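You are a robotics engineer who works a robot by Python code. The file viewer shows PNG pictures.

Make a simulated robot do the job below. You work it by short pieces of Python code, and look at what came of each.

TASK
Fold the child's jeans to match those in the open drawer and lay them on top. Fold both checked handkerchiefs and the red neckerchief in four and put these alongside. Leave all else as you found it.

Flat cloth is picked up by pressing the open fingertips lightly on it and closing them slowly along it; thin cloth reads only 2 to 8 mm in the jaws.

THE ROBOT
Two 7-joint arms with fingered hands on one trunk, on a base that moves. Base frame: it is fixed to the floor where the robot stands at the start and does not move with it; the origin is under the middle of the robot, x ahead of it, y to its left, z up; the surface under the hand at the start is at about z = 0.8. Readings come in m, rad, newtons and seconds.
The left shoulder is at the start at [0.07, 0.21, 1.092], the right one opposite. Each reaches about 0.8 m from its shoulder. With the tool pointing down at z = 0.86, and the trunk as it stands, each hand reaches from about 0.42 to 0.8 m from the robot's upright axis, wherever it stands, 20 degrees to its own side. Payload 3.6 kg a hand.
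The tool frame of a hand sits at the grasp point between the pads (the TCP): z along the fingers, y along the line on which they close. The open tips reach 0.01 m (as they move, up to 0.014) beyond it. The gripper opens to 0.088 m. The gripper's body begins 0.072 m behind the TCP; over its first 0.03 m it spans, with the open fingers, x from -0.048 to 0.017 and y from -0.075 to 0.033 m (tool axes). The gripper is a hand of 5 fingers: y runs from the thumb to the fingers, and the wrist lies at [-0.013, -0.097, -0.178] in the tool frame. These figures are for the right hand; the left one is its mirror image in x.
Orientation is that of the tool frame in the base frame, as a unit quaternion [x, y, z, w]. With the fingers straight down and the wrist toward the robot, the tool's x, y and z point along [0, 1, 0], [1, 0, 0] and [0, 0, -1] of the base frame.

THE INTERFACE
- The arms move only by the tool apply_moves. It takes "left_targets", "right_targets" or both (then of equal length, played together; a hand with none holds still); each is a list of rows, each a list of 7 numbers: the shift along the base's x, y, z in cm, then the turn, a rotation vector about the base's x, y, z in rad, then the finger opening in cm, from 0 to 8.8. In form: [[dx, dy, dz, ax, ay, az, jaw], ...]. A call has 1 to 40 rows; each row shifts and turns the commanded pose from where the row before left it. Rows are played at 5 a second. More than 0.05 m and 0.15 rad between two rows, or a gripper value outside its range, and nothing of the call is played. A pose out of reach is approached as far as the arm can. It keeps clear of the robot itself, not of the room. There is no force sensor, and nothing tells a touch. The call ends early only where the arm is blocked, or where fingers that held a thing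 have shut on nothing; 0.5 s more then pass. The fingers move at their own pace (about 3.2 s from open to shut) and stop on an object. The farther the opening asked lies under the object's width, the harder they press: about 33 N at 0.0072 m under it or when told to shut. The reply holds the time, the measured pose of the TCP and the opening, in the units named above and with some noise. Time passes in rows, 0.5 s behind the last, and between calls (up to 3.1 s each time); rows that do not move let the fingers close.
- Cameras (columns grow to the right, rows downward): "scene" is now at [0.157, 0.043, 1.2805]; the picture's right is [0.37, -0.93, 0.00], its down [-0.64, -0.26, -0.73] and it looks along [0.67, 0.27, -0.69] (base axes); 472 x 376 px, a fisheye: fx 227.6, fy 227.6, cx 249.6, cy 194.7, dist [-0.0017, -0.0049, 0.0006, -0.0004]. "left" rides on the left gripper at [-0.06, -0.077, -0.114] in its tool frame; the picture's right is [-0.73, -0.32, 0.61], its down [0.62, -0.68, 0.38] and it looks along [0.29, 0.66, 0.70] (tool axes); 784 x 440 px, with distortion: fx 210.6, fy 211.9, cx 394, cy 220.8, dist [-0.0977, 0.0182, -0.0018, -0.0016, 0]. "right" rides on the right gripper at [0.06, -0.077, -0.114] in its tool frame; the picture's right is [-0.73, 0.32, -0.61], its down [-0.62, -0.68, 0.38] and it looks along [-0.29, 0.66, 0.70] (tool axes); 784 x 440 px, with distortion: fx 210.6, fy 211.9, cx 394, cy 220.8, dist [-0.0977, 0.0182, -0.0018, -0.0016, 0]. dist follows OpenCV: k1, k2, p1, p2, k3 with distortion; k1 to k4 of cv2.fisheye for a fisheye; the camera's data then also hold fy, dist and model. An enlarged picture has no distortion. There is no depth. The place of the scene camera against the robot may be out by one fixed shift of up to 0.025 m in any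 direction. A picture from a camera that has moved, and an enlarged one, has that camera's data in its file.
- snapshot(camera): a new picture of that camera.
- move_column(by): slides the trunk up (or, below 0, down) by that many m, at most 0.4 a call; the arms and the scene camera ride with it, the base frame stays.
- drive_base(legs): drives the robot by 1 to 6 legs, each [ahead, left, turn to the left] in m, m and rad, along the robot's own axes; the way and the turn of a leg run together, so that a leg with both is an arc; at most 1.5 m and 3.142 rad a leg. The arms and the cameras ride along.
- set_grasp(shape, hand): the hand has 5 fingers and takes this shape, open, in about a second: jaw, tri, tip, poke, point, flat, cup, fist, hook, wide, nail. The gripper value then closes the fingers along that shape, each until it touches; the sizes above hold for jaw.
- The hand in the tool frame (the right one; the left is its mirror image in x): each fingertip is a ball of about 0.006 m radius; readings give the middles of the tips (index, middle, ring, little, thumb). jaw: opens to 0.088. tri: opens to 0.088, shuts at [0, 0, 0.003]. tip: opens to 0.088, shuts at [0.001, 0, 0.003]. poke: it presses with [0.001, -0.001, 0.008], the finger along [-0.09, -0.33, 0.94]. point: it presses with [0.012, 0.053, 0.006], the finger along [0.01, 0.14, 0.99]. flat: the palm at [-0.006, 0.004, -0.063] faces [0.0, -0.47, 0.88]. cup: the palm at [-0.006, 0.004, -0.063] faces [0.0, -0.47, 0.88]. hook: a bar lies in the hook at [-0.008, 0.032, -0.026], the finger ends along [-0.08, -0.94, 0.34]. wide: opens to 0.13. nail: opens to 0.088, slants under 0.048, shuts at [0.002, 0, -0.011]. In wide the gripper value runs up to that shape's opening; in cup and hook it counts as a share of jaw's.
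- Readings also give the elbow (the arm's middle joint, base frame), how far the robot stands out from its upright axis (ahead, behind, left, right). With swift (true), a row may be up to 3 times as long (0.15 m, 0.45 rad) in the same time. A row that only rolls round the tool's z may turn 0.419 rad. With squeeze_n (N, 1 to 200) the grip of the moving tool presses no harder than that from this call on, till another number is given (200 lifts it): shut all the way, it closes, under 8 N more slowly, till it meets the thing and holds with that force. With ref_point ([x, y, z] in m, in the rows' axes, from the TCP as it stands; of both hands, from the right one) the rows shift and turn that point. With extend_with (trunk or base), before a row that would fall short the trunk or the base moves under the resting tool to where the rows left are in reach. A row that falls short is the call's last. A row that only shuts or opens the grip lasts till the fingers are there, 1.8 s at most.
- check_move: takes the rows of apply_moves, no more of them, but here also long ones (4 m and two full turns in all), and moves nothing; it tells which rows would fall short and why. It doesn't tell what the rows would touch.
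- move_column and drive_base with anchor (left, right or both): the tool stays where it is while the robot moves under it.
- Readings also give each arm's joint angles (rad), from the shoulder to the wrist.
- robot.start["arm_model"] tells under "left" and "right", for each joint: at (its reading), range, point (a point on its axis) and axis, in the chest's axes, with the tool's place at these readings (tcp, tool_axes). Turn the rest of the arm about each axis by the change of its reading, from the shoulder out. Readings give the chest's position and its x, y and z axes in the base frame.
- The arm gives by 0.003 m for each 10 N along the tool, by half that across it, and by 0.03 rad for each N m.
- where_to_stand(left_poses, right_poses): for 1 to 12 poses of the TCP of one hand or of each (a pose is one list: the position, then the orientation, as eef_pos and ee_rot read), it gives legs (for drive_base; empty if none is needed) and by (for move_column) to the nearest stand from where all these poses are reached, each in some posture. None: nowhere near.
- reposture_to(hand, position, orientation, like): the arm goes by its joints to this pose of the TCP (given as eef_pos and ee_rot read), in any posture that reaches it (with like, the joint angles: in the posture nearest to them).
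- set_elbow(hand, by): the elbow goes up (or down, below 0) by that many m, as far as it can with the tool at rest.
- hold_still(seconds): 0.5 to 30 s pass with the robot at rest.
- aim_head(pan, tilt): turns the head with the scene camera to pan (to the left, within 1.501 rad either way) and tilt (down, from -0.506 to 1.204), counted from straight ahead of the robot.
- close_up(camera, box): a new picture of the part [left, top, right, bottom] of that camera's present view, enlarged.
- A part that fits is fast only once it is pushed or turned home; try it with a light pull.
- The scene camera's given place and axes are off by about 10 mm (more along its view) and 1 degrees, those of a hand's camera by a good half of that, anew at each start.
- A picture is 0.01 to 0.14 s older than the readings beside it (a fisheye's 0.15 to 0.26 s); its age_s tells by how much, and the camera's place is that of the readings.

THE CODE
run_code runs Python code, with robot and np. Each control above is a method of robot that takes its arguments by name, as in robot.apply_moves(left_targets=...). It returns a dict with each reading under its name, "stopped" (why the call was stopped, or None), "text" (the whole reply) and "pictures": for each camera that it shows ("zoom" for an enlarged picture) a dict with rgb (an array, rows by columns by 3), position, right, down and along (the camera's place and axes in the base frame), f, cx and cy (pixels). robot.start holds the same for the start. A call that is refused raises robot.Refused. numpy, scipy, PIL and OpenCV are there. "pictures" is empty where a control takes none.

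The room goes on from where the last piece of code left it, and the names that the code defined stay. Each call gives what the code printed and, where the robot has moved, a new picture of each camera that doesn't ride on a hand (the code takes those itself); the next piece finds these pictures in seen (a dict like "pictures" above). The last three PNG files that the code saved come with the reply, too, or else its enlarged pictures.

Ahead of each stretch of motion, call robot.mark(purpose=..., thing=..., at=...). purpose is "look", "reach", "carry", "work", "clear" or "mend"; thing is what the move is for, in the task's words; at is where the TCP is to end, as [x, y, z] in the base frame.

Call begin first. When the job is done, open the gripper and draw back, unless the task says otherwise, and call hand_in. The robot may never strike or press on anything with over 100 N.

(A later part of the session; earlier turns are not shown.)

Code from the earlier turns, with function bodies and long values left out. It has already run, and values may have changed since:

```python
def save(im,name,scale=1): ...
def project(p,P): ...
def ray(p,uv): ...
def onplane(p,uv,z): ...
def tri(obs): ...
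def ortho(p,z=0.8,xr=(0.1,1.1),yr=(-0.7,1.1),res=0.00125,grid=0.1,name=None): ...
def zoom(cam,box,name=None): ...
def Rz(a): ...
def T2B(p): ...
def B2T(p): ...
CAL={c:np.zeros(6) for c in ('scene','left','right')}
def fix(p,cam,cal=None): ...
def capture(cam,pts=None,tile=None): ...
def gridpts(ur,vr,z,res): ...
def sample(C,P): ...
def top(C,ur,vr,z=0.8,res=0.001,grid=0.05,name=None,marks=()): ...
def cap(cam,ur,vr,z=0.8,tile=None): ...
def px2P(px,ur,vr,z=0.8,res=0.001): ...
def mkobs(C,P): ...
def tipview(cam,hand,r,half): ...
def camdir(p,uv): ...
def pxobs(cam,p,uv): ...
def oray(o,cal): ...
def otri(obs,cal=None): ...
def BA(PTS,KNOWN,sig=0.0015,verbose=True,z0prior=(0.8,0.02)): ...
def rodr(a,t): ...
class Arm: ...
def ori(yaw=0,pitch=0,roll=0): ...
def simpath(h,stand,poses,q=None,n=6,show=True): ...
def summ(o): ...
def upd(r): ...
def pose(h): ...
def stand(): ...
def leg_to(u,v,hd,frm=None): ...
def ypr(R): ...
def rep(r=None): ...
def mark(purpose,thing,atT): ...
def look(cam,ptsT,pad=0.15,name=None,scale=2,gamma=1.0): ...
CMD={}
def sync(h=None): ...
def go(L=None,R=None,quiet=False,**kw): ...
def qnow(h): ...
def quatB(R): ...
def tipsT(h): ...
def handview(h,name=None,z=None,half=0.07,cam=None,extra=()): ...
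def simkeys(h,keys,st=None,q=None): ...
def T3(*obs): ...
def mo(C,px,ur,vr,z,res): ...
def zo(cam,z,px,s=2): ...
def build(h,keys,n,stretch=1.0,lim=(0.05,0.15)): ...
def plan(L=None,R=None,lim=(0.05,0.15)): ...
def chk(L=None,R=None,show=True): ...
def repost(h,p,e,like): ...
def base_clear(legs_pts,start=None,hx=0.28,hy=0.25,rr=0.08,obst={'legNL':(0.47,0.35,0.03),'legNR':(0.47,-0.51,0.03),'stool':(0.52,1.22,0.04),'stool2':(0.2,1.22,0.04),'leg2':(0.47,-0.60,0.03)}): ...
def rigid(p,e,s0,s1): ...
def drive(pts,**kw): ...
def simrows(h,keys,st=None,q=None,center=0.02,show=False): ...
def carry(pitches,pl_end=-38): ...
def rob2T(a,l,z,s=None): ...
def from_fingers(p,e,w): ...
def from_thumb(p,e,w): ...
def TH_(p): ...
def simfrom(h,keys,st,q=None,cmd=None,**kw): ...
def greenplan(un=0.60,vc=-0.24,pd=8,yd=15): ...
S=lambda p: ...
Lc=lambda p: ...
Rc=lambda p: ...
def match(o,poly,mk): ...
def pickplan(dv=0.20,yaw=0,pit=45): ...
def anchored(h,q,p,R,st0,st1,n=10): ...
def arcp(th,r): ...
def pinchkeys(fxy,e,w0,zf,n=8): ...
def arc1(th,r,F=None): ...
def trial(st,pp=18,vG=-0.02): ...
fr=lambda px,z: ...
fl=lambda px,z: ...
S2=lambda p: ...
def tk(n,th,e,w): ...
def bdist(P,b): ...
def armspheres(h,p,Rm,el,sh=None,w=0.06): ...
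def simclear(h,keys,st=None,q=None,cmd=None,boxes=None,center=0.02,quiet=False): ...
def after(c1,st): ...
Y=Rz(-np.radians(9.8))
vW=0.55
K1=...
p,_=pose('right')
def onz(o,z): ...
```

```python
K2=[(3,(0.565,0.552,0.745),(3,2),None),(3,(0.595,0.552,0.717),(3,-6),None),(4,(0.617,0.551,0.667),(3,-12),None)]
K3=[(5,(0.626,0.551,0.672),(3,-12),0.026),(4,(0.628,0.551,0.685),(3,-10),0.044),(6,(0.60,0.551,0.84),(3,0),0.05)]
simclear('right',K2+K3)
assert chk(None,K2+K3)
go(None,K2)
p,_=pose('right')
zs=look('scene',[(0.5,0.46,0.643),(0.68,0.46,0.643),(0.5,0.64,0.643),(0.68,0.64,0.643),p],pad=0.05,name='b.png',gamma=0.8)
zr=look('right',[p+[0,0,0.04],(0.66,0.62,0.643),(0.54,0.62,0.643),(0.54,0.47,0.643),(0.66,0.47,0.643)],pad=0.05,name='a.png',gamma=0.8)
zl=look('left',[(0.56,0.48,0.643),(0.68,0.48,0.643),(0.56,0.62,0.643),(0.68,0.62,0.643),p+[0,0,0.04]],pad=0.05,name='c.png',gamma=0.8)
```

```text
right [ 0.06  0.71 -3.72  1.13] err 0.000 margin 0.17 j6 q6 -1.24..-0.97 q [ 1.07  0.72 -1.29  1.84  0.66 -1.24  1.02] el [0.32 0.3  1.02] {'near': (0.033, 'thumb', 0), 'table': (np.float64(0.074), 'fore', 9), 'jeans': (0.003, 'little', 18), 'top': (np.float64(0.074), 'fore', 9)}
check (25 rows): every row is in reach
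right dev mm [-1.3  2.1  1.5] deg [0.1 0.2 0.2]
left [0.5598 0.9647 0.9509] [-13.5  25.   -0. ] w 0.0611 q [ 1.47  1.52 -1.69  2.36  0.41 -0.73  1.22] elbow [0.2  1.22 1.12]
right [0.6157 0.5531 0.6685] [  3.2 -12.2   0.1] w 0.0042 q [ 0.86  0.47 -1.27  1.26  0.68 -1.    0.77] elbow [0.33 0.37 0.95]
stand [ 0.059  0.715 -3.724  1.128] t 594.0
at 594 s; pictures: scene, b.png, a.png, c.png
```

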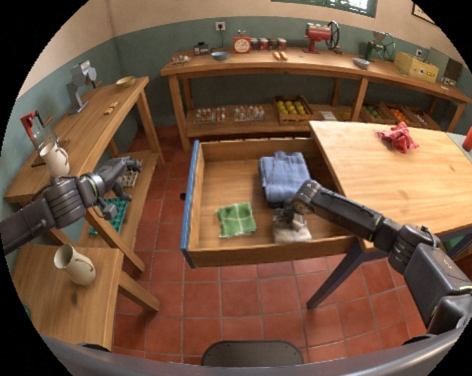

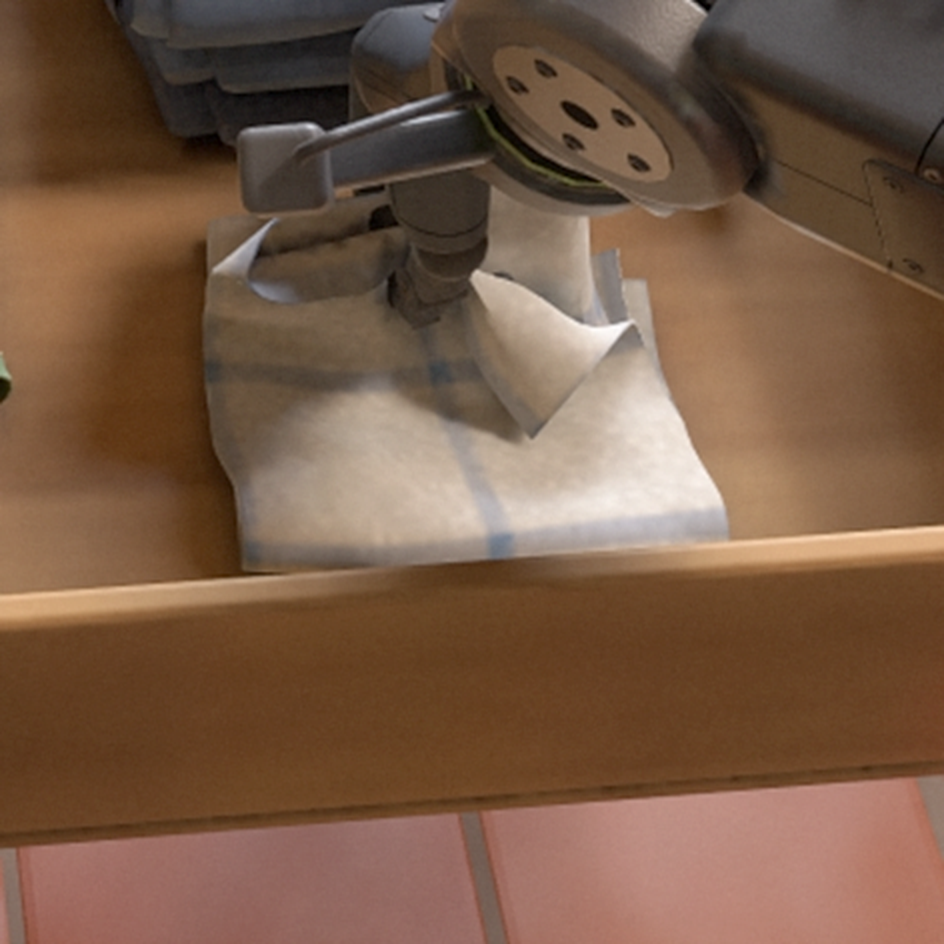

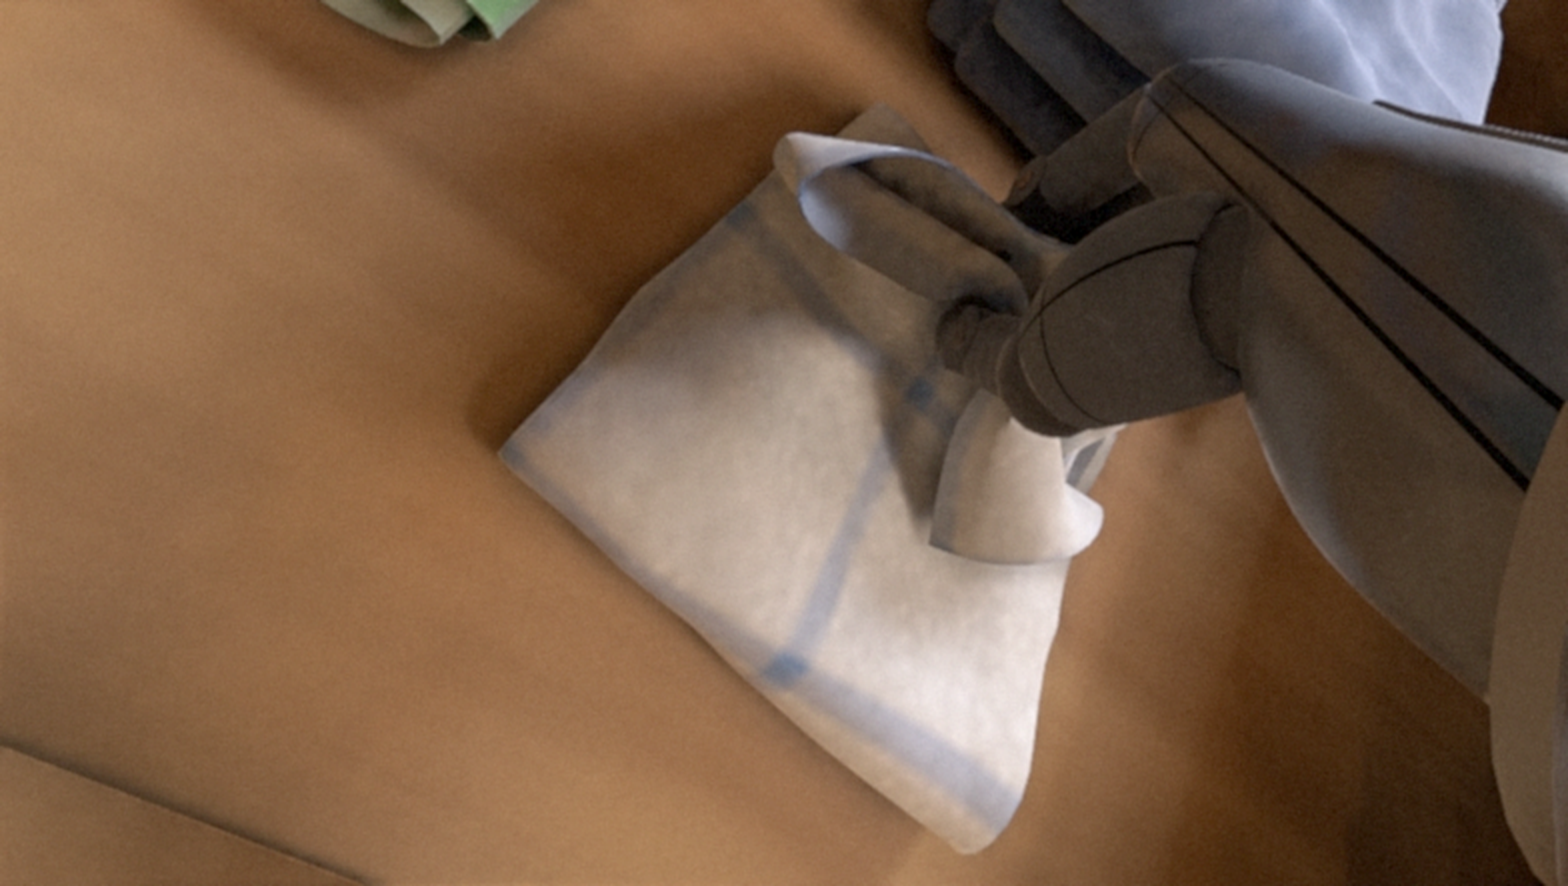

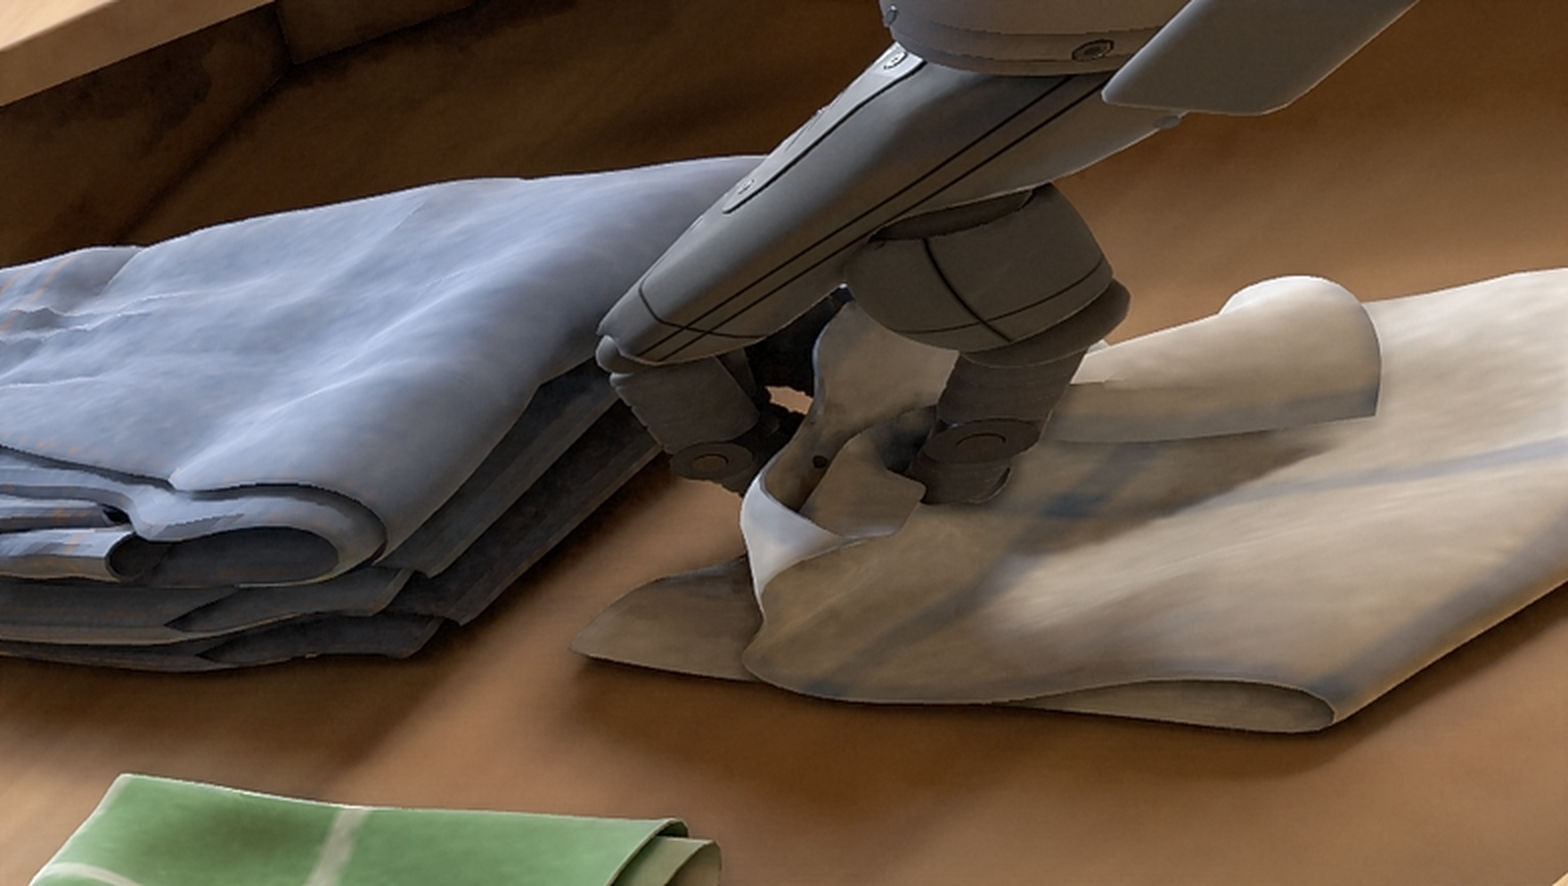

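```python
th=tipsT('right')[4]+[0.001,-0.002,-0.0015]; print(th)
K3=[tk(9,th+[0.003,0,0.002],(3,4),0.040)]
simclear('right',K3); print(K3)
mark('clear','white checked handkerchief',K3[-1][1])
go(None,K3)
p,_=pose('right')
zs=look('scene',[(0.5,0.46,0.643),(0.68,0.46,0.643),(0.5,0.64,0.643),(0.68,0.64,0.643),p],pad=0.05,name='b.png',gamma=0.8)
zr=look('right',[p+[0,0,0.04],(0.66,0.62,0.643),(0.54,0.62,0.643),(0.54,0.47,0.643),(0.66,0.47,0.643)],pad=0.05,name='a.png',gamma=0.8)
zl=look('left',[(0.56,0.48,0.643),(0.68,0.48,0.643),(0.56,0.62,0.643),(0.68,0.62,0.643),p+[0,0,0.04]],pad=0.05,name='c.png',gamma=0.8)
print(tipsT('right').round(3))
```

```text
[0.6161928  0.55131816 0.66771373]
right [ 0.06  0.71 -3.72  1.13] err 0.000 margin 0.44 j6 q6 -0.98..-0.81 q [ 0.79  0.48 -1.26  1.3   0.34 -0.81  0.98] el [0.31 0.37 0.94] {'near': (0.04, 'cam', 8), 'table': (np.float64(0.058), 'fore', 8), 'jeans': (-0.005, 'little', 8), 'top': (np.float64(0.058), 'fore', 8)}
[(9, array([0.6449546 , 0.55266828, 0.67352253]), (3, 4), 0.04)]
right dev mm [-1.6  2.4  1.5] deg [-0.  -0.   0.1]
left [0.5598 0.9647 0.951 ] [-13.5  25.   -0. ] w 0.0611 q [ 1.47  1.52 -1.69  2.36  0.41 -0.72  1.22] elbow [0.2  1.22 1.12]
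right [0.6434 0.5551 0.675 ] [ 3.1  4.  -0. ] w 0.0377 q [ 0.79  0.5  -1.26  1.33  0.33 -0.82  0.99] elbow [0.31 0.37 0.94]
stand [ 0.059  0.715 -3.724  1.129] t 596.5
[[0.67  0.561 0.674]
 [0.668 0.547 0.674]
 [0.67  0.533 0.675]
 [0.673 0.521 0.688]
 [0.617 0.554 0.671]]
at 596 s; pictures: scene, b.png, a.png, c.png
```

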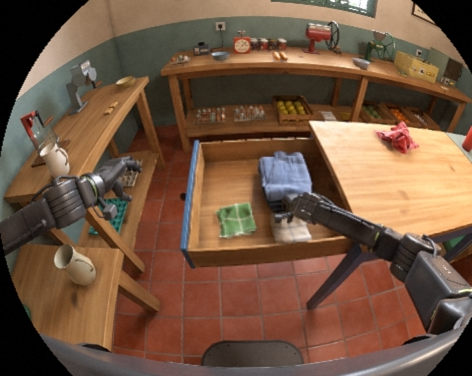

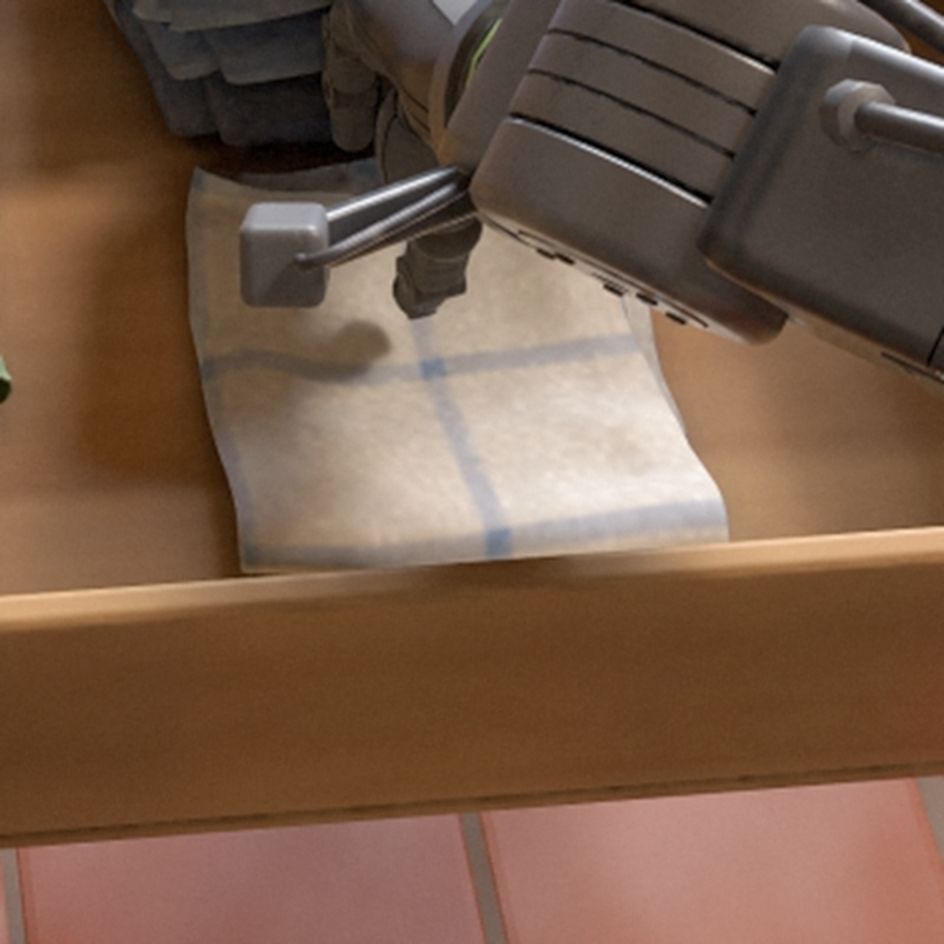

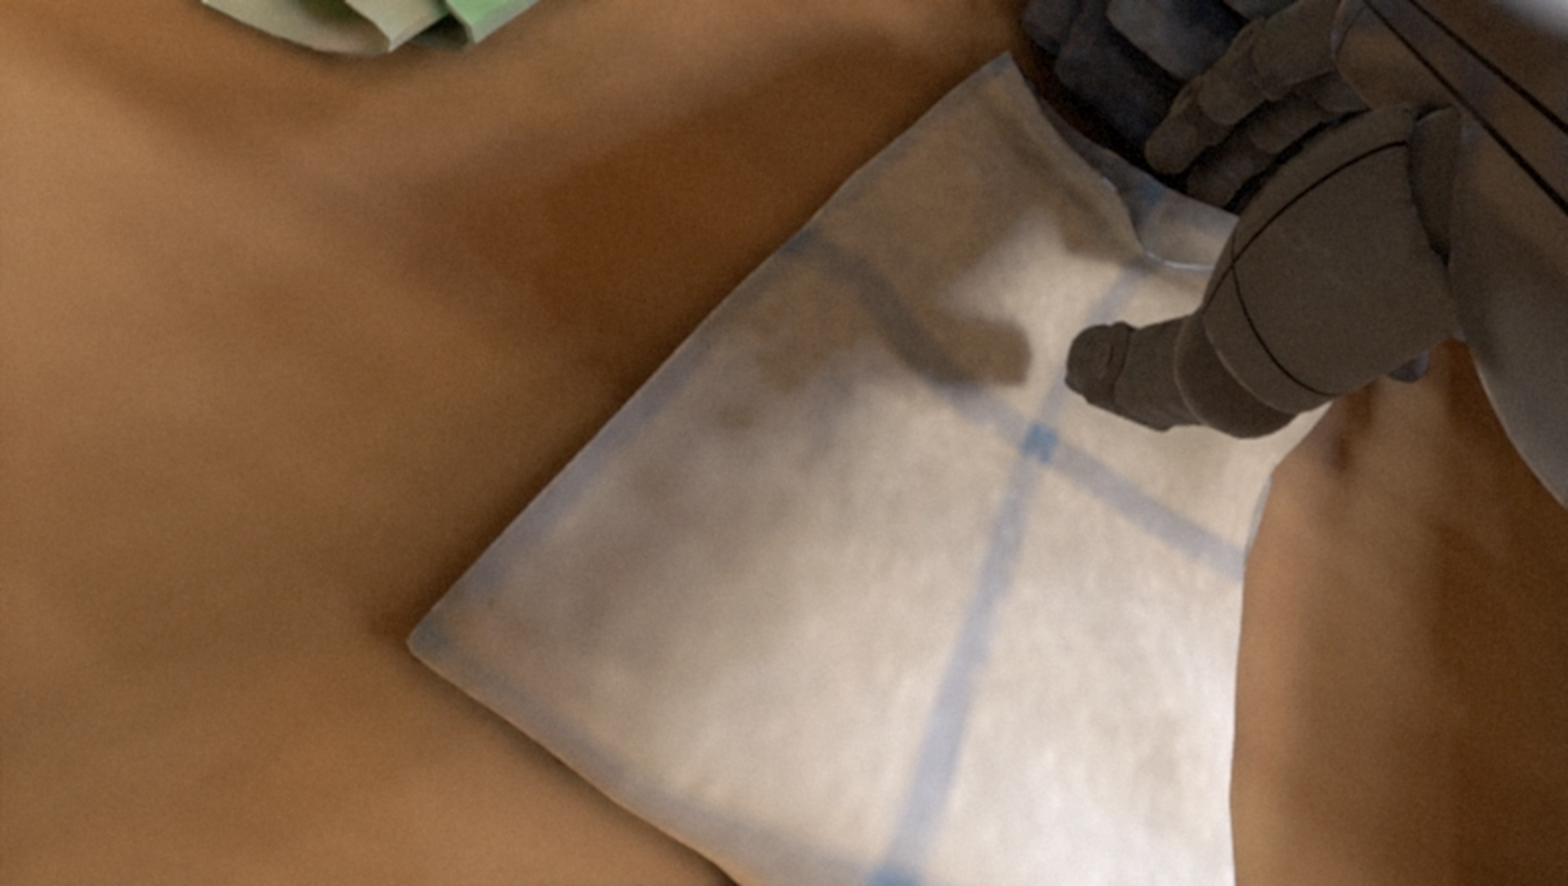

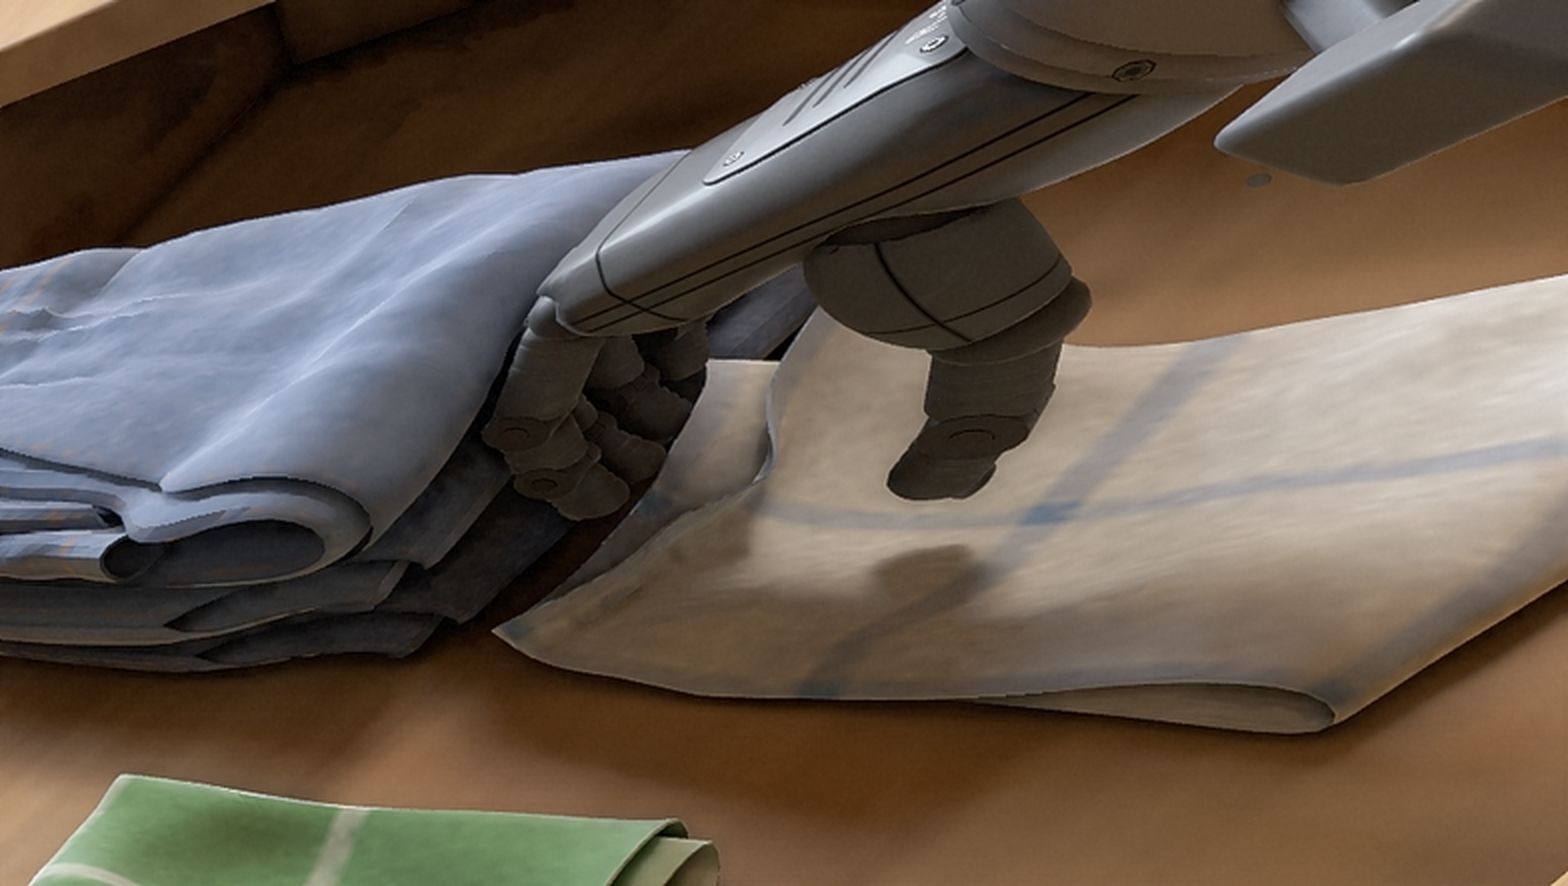

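```python
K4=[(3,(0.635,0.552,0.73),(3,6),0.04),(6,(0.585,0.47,0.94),(15,12),0.05)]
simclear('right',K4)
assert chk(None,K4)
mark('clear','white checked handkerchief',K4[-1][1])
go(None,K4)
zs=look('scene',[(0.5,0.46,0.643),(0.68,0.46,0.643),(0.5,0.64,0.643),(0.68,0.64,0.643)],pad=0.05,name='b.png',gamma=0.8)
zr=look('right',[(0.68,0.63,0.643),(0.52,0.63,0.643),(0.52,0.46,0.643),(0.68,0.46,0.643)],pad=0.05,name='a.png',gamma=0.8)
zl=look('left',[(0.56,0.48,0.643),(0.68,0.48,0.643),(0.56,0.62,0.643),(0.68,0.62,0.643)],pad=0.05,name='c.png',gamma=0.8)
```

```text
right [ 0.06  0.71 -3.72  1.13] err 0.000 margin 0.38 j6 q6 -1.03..-0.84 q [ 1.07  1.1  -1.1   2.06  0.88 -0.99  0.69] el [0.24 0.23 1.06] {'near': (0.046, 'cam', 0), 'table': (np.float64(0.063), 'fore', 0), 'jeans': (-0.002, 'little', 0), 'top': (np.float64(0.063), 'fore', 0)}
check (9 rows): every row is in reach
right dev mm [-1.3  2.2  1.6] deg [-0.2  0.2 -0. ]
left [0.5599 0.9642 0.951 ] [-13.5  25.   -0. ] w 0.0611 q [ 1.47  1.52 -1.69  2.36  0.41 -0.72  1.22] elbow [0.2  1.22 1.12]
right [0.5837 0.4722 0.9416] [15.  11.8 -0.1] w 0.0504 q [ 1.05  1.11 -1.07  2.08  0.88 -1.    0.69] elbow [0.24 0.23 1.06]
stand [ 0.059  0.715 -3.724  1.129] t 598.8
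at 599 s; pictures: scene, b.png, a.png, c.png
```

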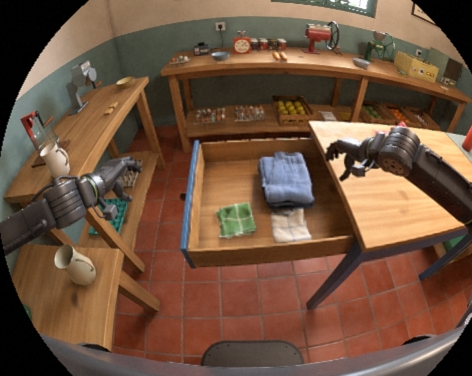

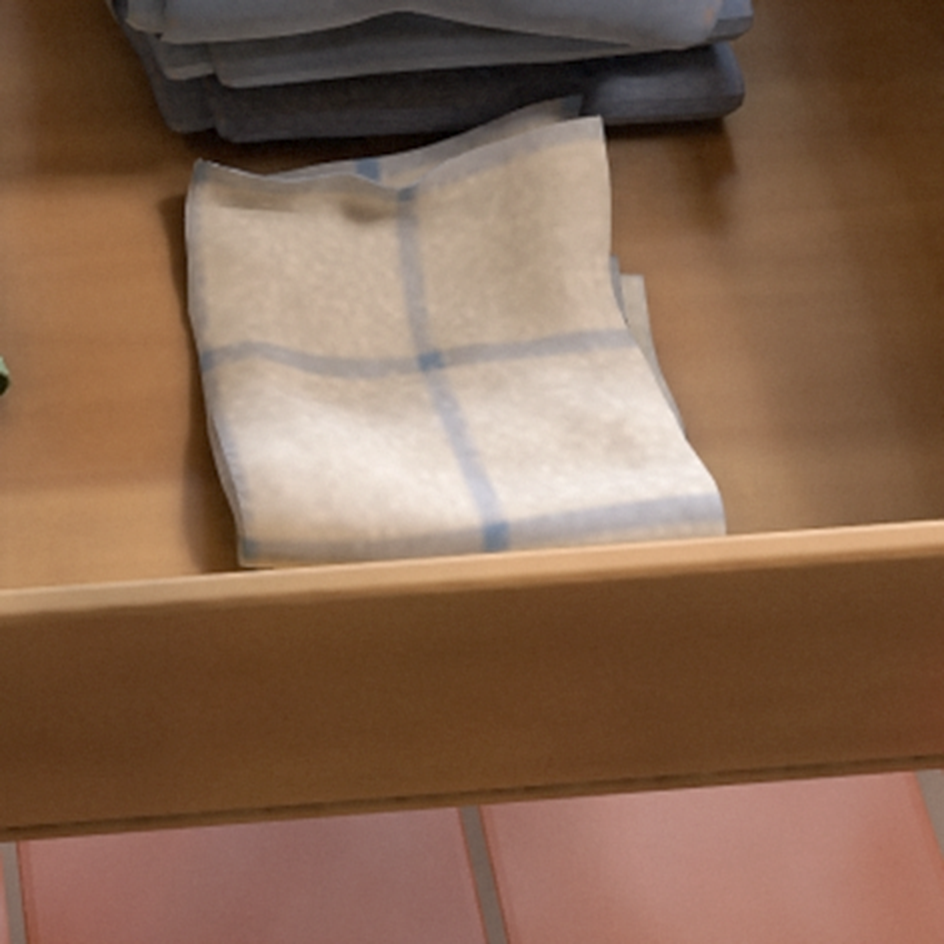

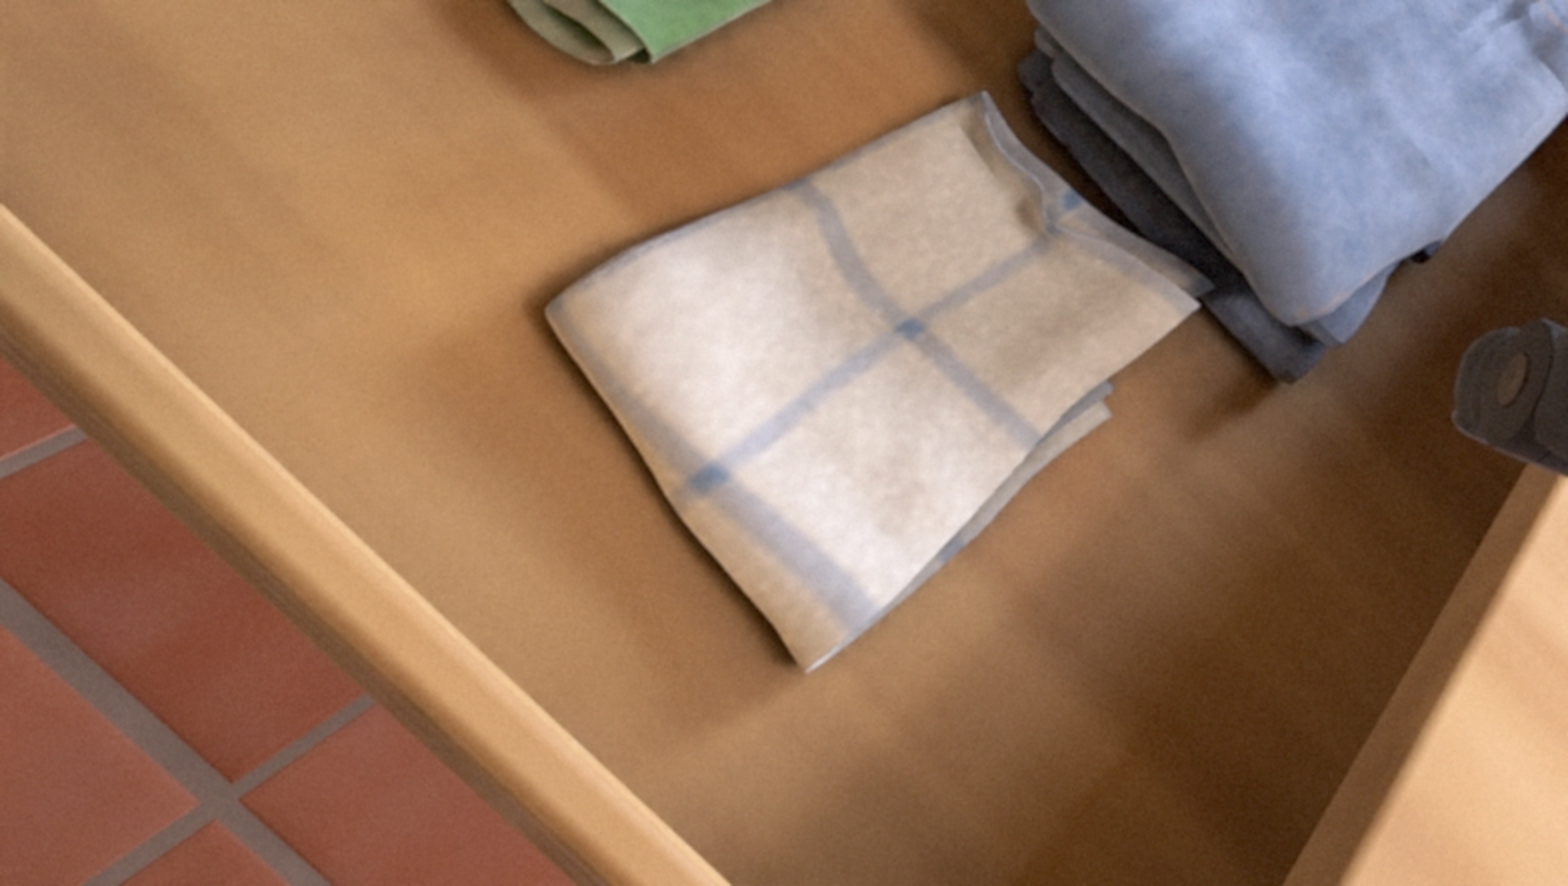

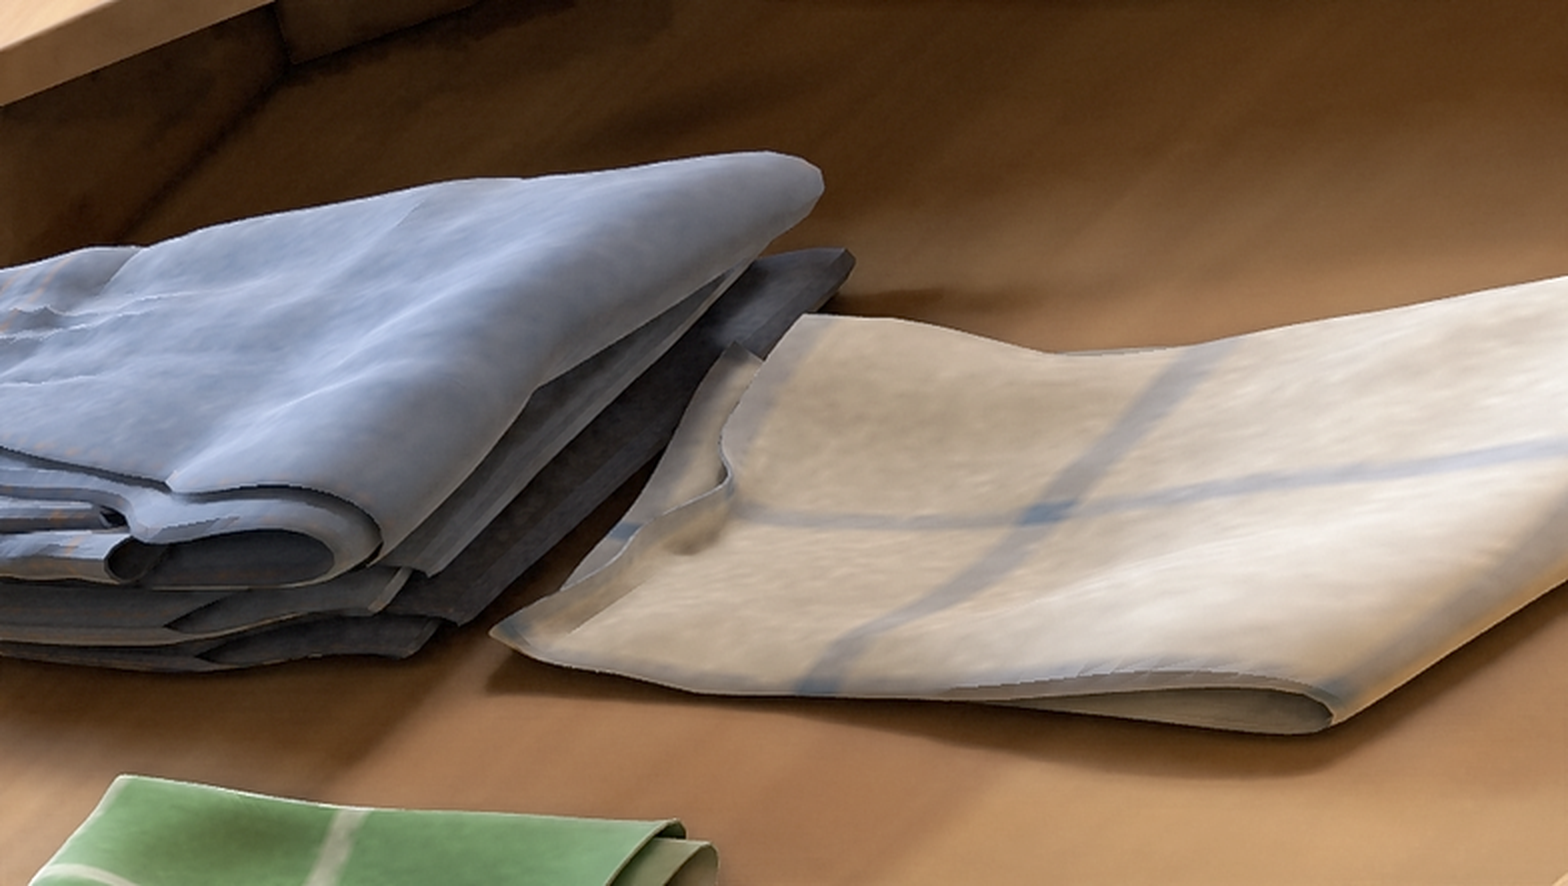

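```python
c1=T3(S((601,117)),Rc((1200,305)),Lc((803,314))); c2=T3(S((580,97)),Rc((1214,289)),Lc((733,342)))
c3=T3(S((617,258)),Rc((1112,384))); c4=T3(S((643,276)),Rc((1111,415)))
for c in (c1,c2,c3,c4): print(c)
print('top spine end',T3(S((200,160)),Rc((985,91)),Lc((490,633))))
print('fold spine',T3(S((241,567)),Rc((545,313)),Lc((1337,722))))
print('fold open',onz(Rc((808,672)),0.652))
print('cross',T3(S((430,360)),Rc((908,327)),Lc((1048,514))), 'mid',T3(S((493,535)),Rc((707,480))))
```

```text
(array([0.665, 0.494, 0.676]), array([0.3, 0.2, 0.1]))
(array([0.677, 0.495, 0.67 ]), array([0.9, 1. , 0.4]))
(array([0.635, 0.493, 0.652]), array([0.7, 0.7]))
(array([0.631, 0.485, 0.648]), array([0.2, 0.2]))
top spine end (array([0.669, 0.605, 0.662]), array([1.1, 0.6, 0.6]))
fold spine (array([0.548, 0.61 , 0.653]), array([0.4, 0.3, 0.1]))
fold open [0.535 0.489 0.652]
cross (array([0.604, 0.551, 0.653]), array([0.7, 0.3, 0.5])) mid (array([0.546, 0.546, 0.663]), array([0.9, 0.9]))
at 599 s; pictures: none, as the robot has not moved
```

```python
bias=pose('right')[0]-CMD['right'][0]; print(bias)
eS=(3,-4); wS=0.086
fS=np.array([0.664,0.528,0.649])-bias
PS=from_fingers(fS,eS,wS); print(PS, PS+bias+ori(*eS)@np.array([0,-wS/2-0.006,0.001]))
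Ka=[(6,PS+[-0.005,0,0.10],eS,wS),(3,PS+[0,0,0.035],eS,wS),(4,PS,eS,wS)]
Kb=[(5,PS+[-0.025,0,0],eS,wS)]
Kc=[(3,PS+[-0.027,0,0.04],eS,wS),(6,(0.585,0.47,0.94),(15,12),0.05)]
simclear('right',Ka+Kb+Kc)
assert chk(None,Ka+Kb+Kc)
mark('work','white checked handkerchief',PS+[-0.025,0,0])
go(None,Ka)
print(tipsT('right').round(4))
p,_=pose('right')
zr=look('right',[p+[0,0,0.04],(0.68,0.62,0.643),(0.53,0.62,0.643),(0.53,0.47,0.643),(0.68,0.47,0.643)],pad=0.05,name='a.png',gamma=0.8)
zl=look('left',[(0.56,0.48,0.643),(0.68,0.48,0.643),(0.56,0.62,0.643),(0.68,0.62,0.643),p+[0,0,0.04]],pad=0.05,name='c.png',gamma=0.8)
```

```text
[-0.00128093  0.00223035  0.0016    ]
[0.6166902  0.52322312 0.65401027] [0.56652596 0.5228916  0.65803078]
right [ 0.06  0.71 -3.72  1.13] err 0.000 margin 0.29 j6 q6 -1.12..-0.82 q [ 1.12  1.11 -1.15  2.06  0.88 -0.97  0.71] el [0.24 0.23 1.07] {'near': (0.009, 'cam', 19), 'table': (np.float64(0.044), 'fore', 19), 'jeans': (-0.004, 'little', 9), 'top': (np.float64(0.044), 'fore', 19)}
check (30 rows): every row is in reach
right dev mm [-0.9  2.5  4.8] deg [ 0.  -0.5 -0.1]
left [0.5593 0.9647 0.9511] [-13.5  25.   -0. ] w 0.0611 q [ 1.47  1.52 -1.69  2.36  0.41 -0.72  1.22] elbow [0.2  1.22 1.12]
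right [0.6158 0.5257 0.6588] [ 2.9 -3.5  0. ] w 0.0814 q [ 0.8   0.57 -1.29  1.35  0.51 -0.85  0.9 ] elbow [0.31 0.35 0.94]
stand [ 0.059  0.715 -3.724  1.128] t 602.0
[[0.6645 0.5343 0.6531]
 [0.6639 0.5179 0.6532]
 [0.6658 0.5042 0.6562]
 [0.6654 0.4917 0.6714]
 [0.567  0.523  0.6602]]
at 602 s; pictures: scene, a.png, c.png
```

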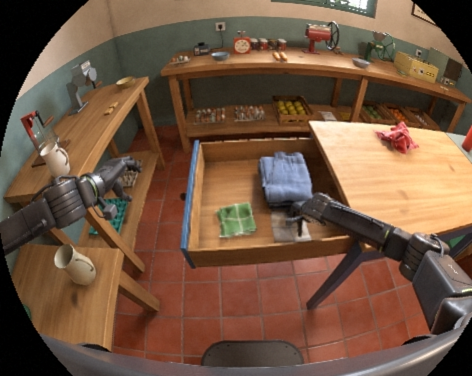

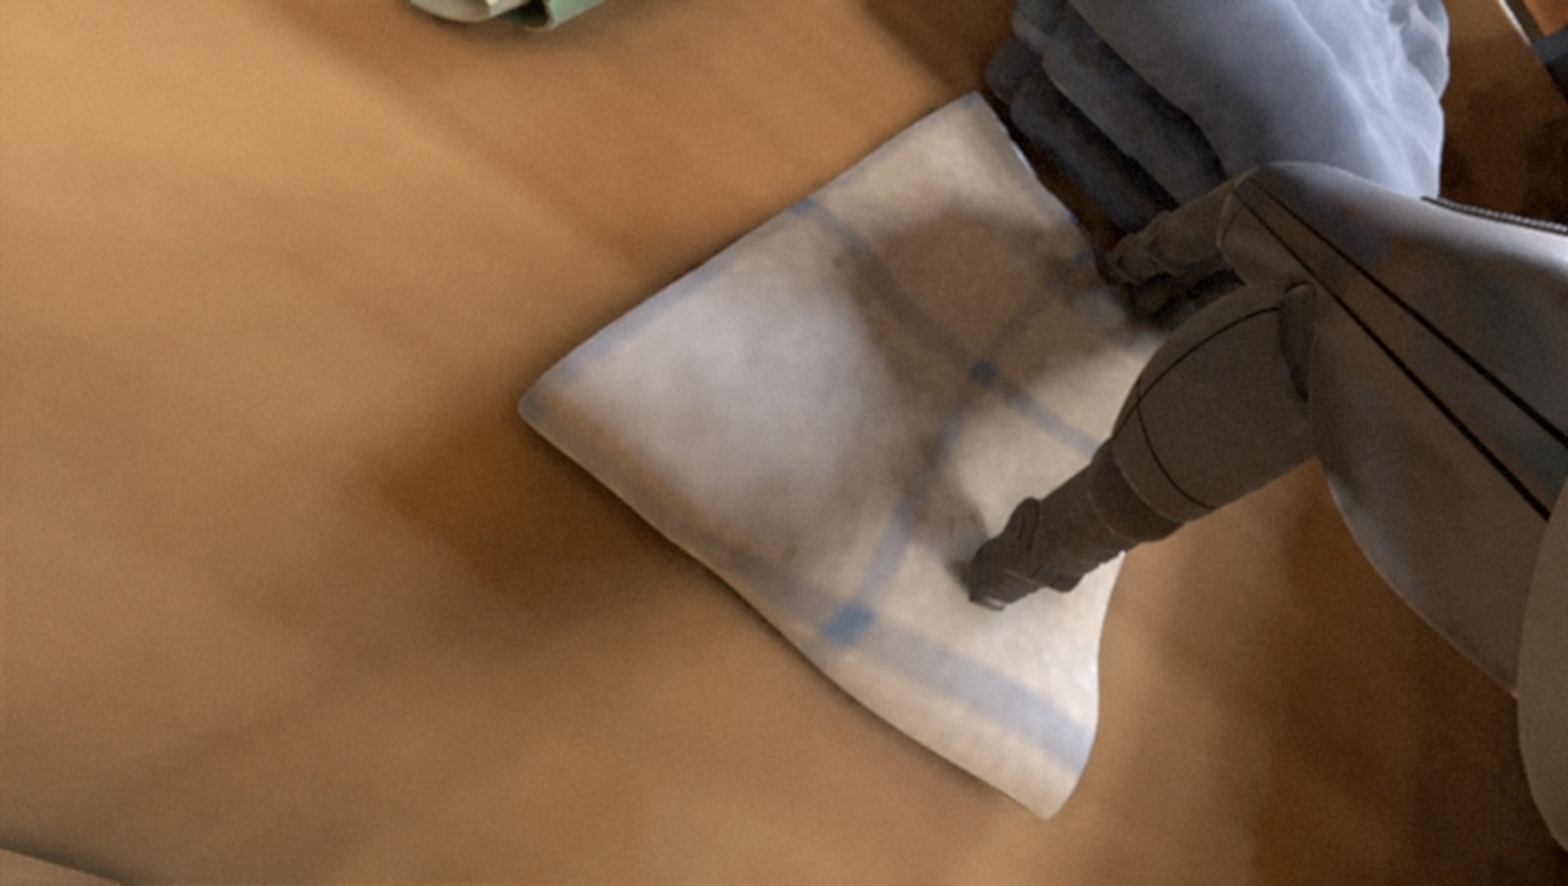

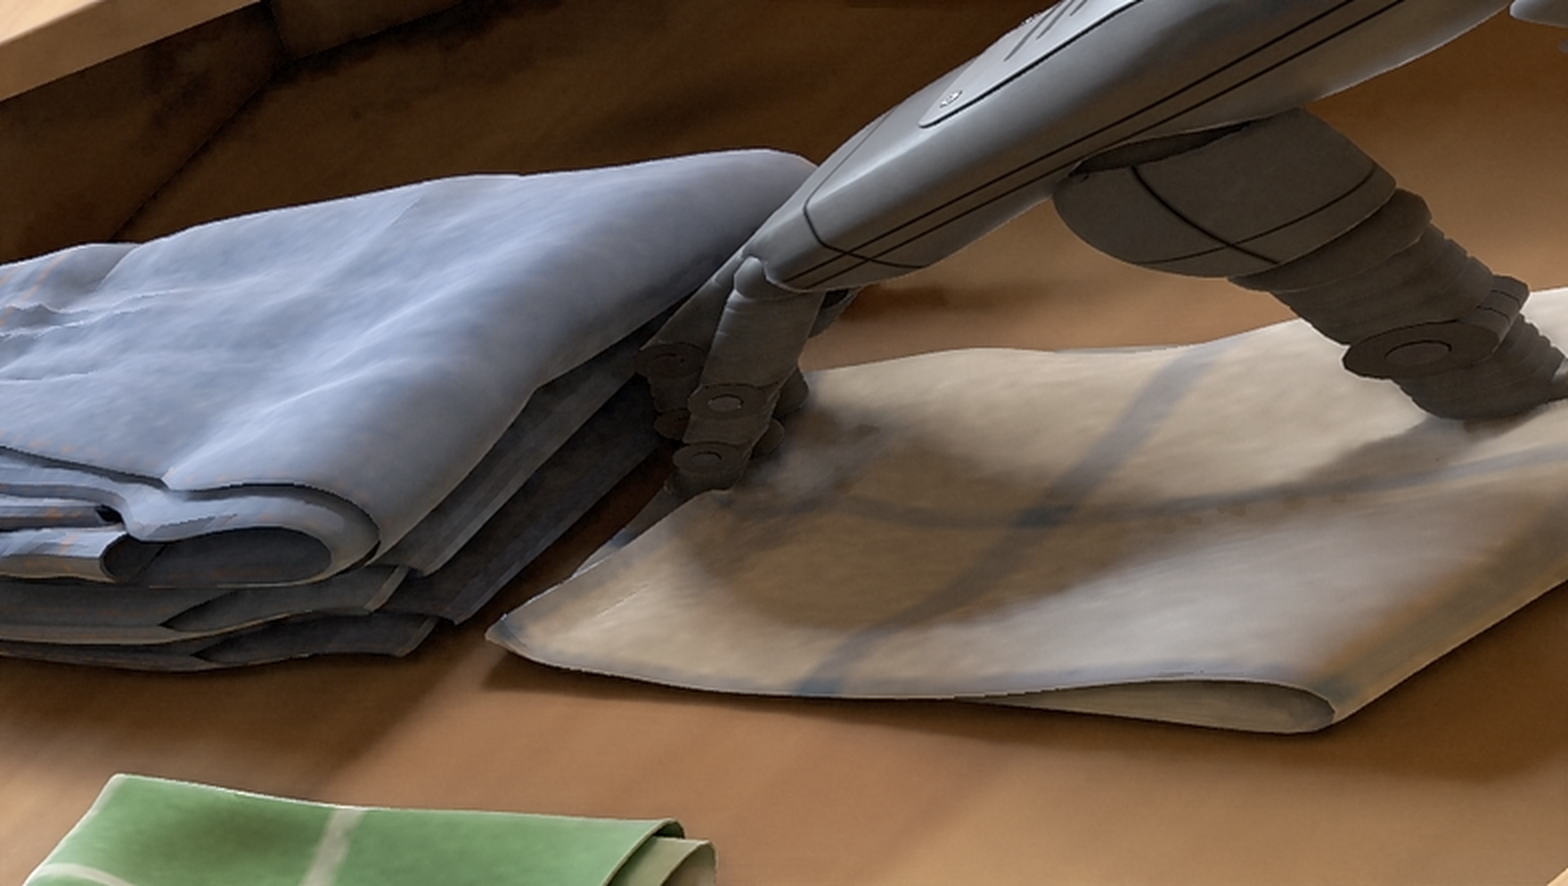

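```python
eS2=(3,-2.5)
PS2=from_fingers(fS+[0,0,0.0012],eS2,wS)
Kb=[(1,PS2,eS2,wS),(6,PS2+[-0.025,0,0],eS2,wS)]
simclear('right',Kb)
go(None,Kb)
print(tipsT('right').round(4))
p,_=pose('right')
zr=look('right',[p+[0,0,0.04],(0.68,0.62,0.643),(0.51,0.62,0.643),(0.51,0.47,0.643),(0.68,0.47,0.643)],pad=0.05,name='a.png',gamma=0.8)
zl=look('left',[(0.54,0.48,0.643),(0.68,0.48,0.643),(0.54,0.62,0.643),(0.68,0.62,0.643),p+[0,0,0.04]],pad=0.05,name='c.png',gamma=0.8)
```

```text
right [ 0.06  0.71 -3.72  1.13] err 0.000 margin 0.55 j6 q6 -0.86..-0.82 q [ 0.74  0.61 -1.29  1.44  0.43 -0.86  0.97] el [0.29 0.33 0.94] {'near': (0.005, 'cam', 6), 'table': (np.float64(0.041), 'fore', 5), 'jeans': (-0.003, 'little', 0), 'top': (np.float64(0.041), 'fore', 5)}
right dev mm [0.1 2.6 3.9] deg [-0.2 -0.2 -0. ]
left [0.5595 0.9648 0.9511] [-13.5  25.   -0. ] w 0.0611 q [ 1.47  1.52 -1.69  2.36  0.41 -0.72  1.22] elbow [0.2  1.22 1.12]
right [0.5916 0.5259 0.6578] [ 2.9 -2.4 -0.2] w 0.0798 q [ 0.74  0.63 -1.28  1.47  0.42 -0.87  0.97] elbow [0.29 0.33 0.94]
stand [ 0.059  0.715 -3.724  1.128] t 604.0
[[0.6392 0.5331 0.6541]
 [0.6406 0.5193 0.6525]
 [0.6417 0.5043 0.6563]
 [0.641  0.4919 0.6715]
 [0.5415 0.5236 0.6588]]
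at 604 s; pictures: scene, a.png, c.png
```

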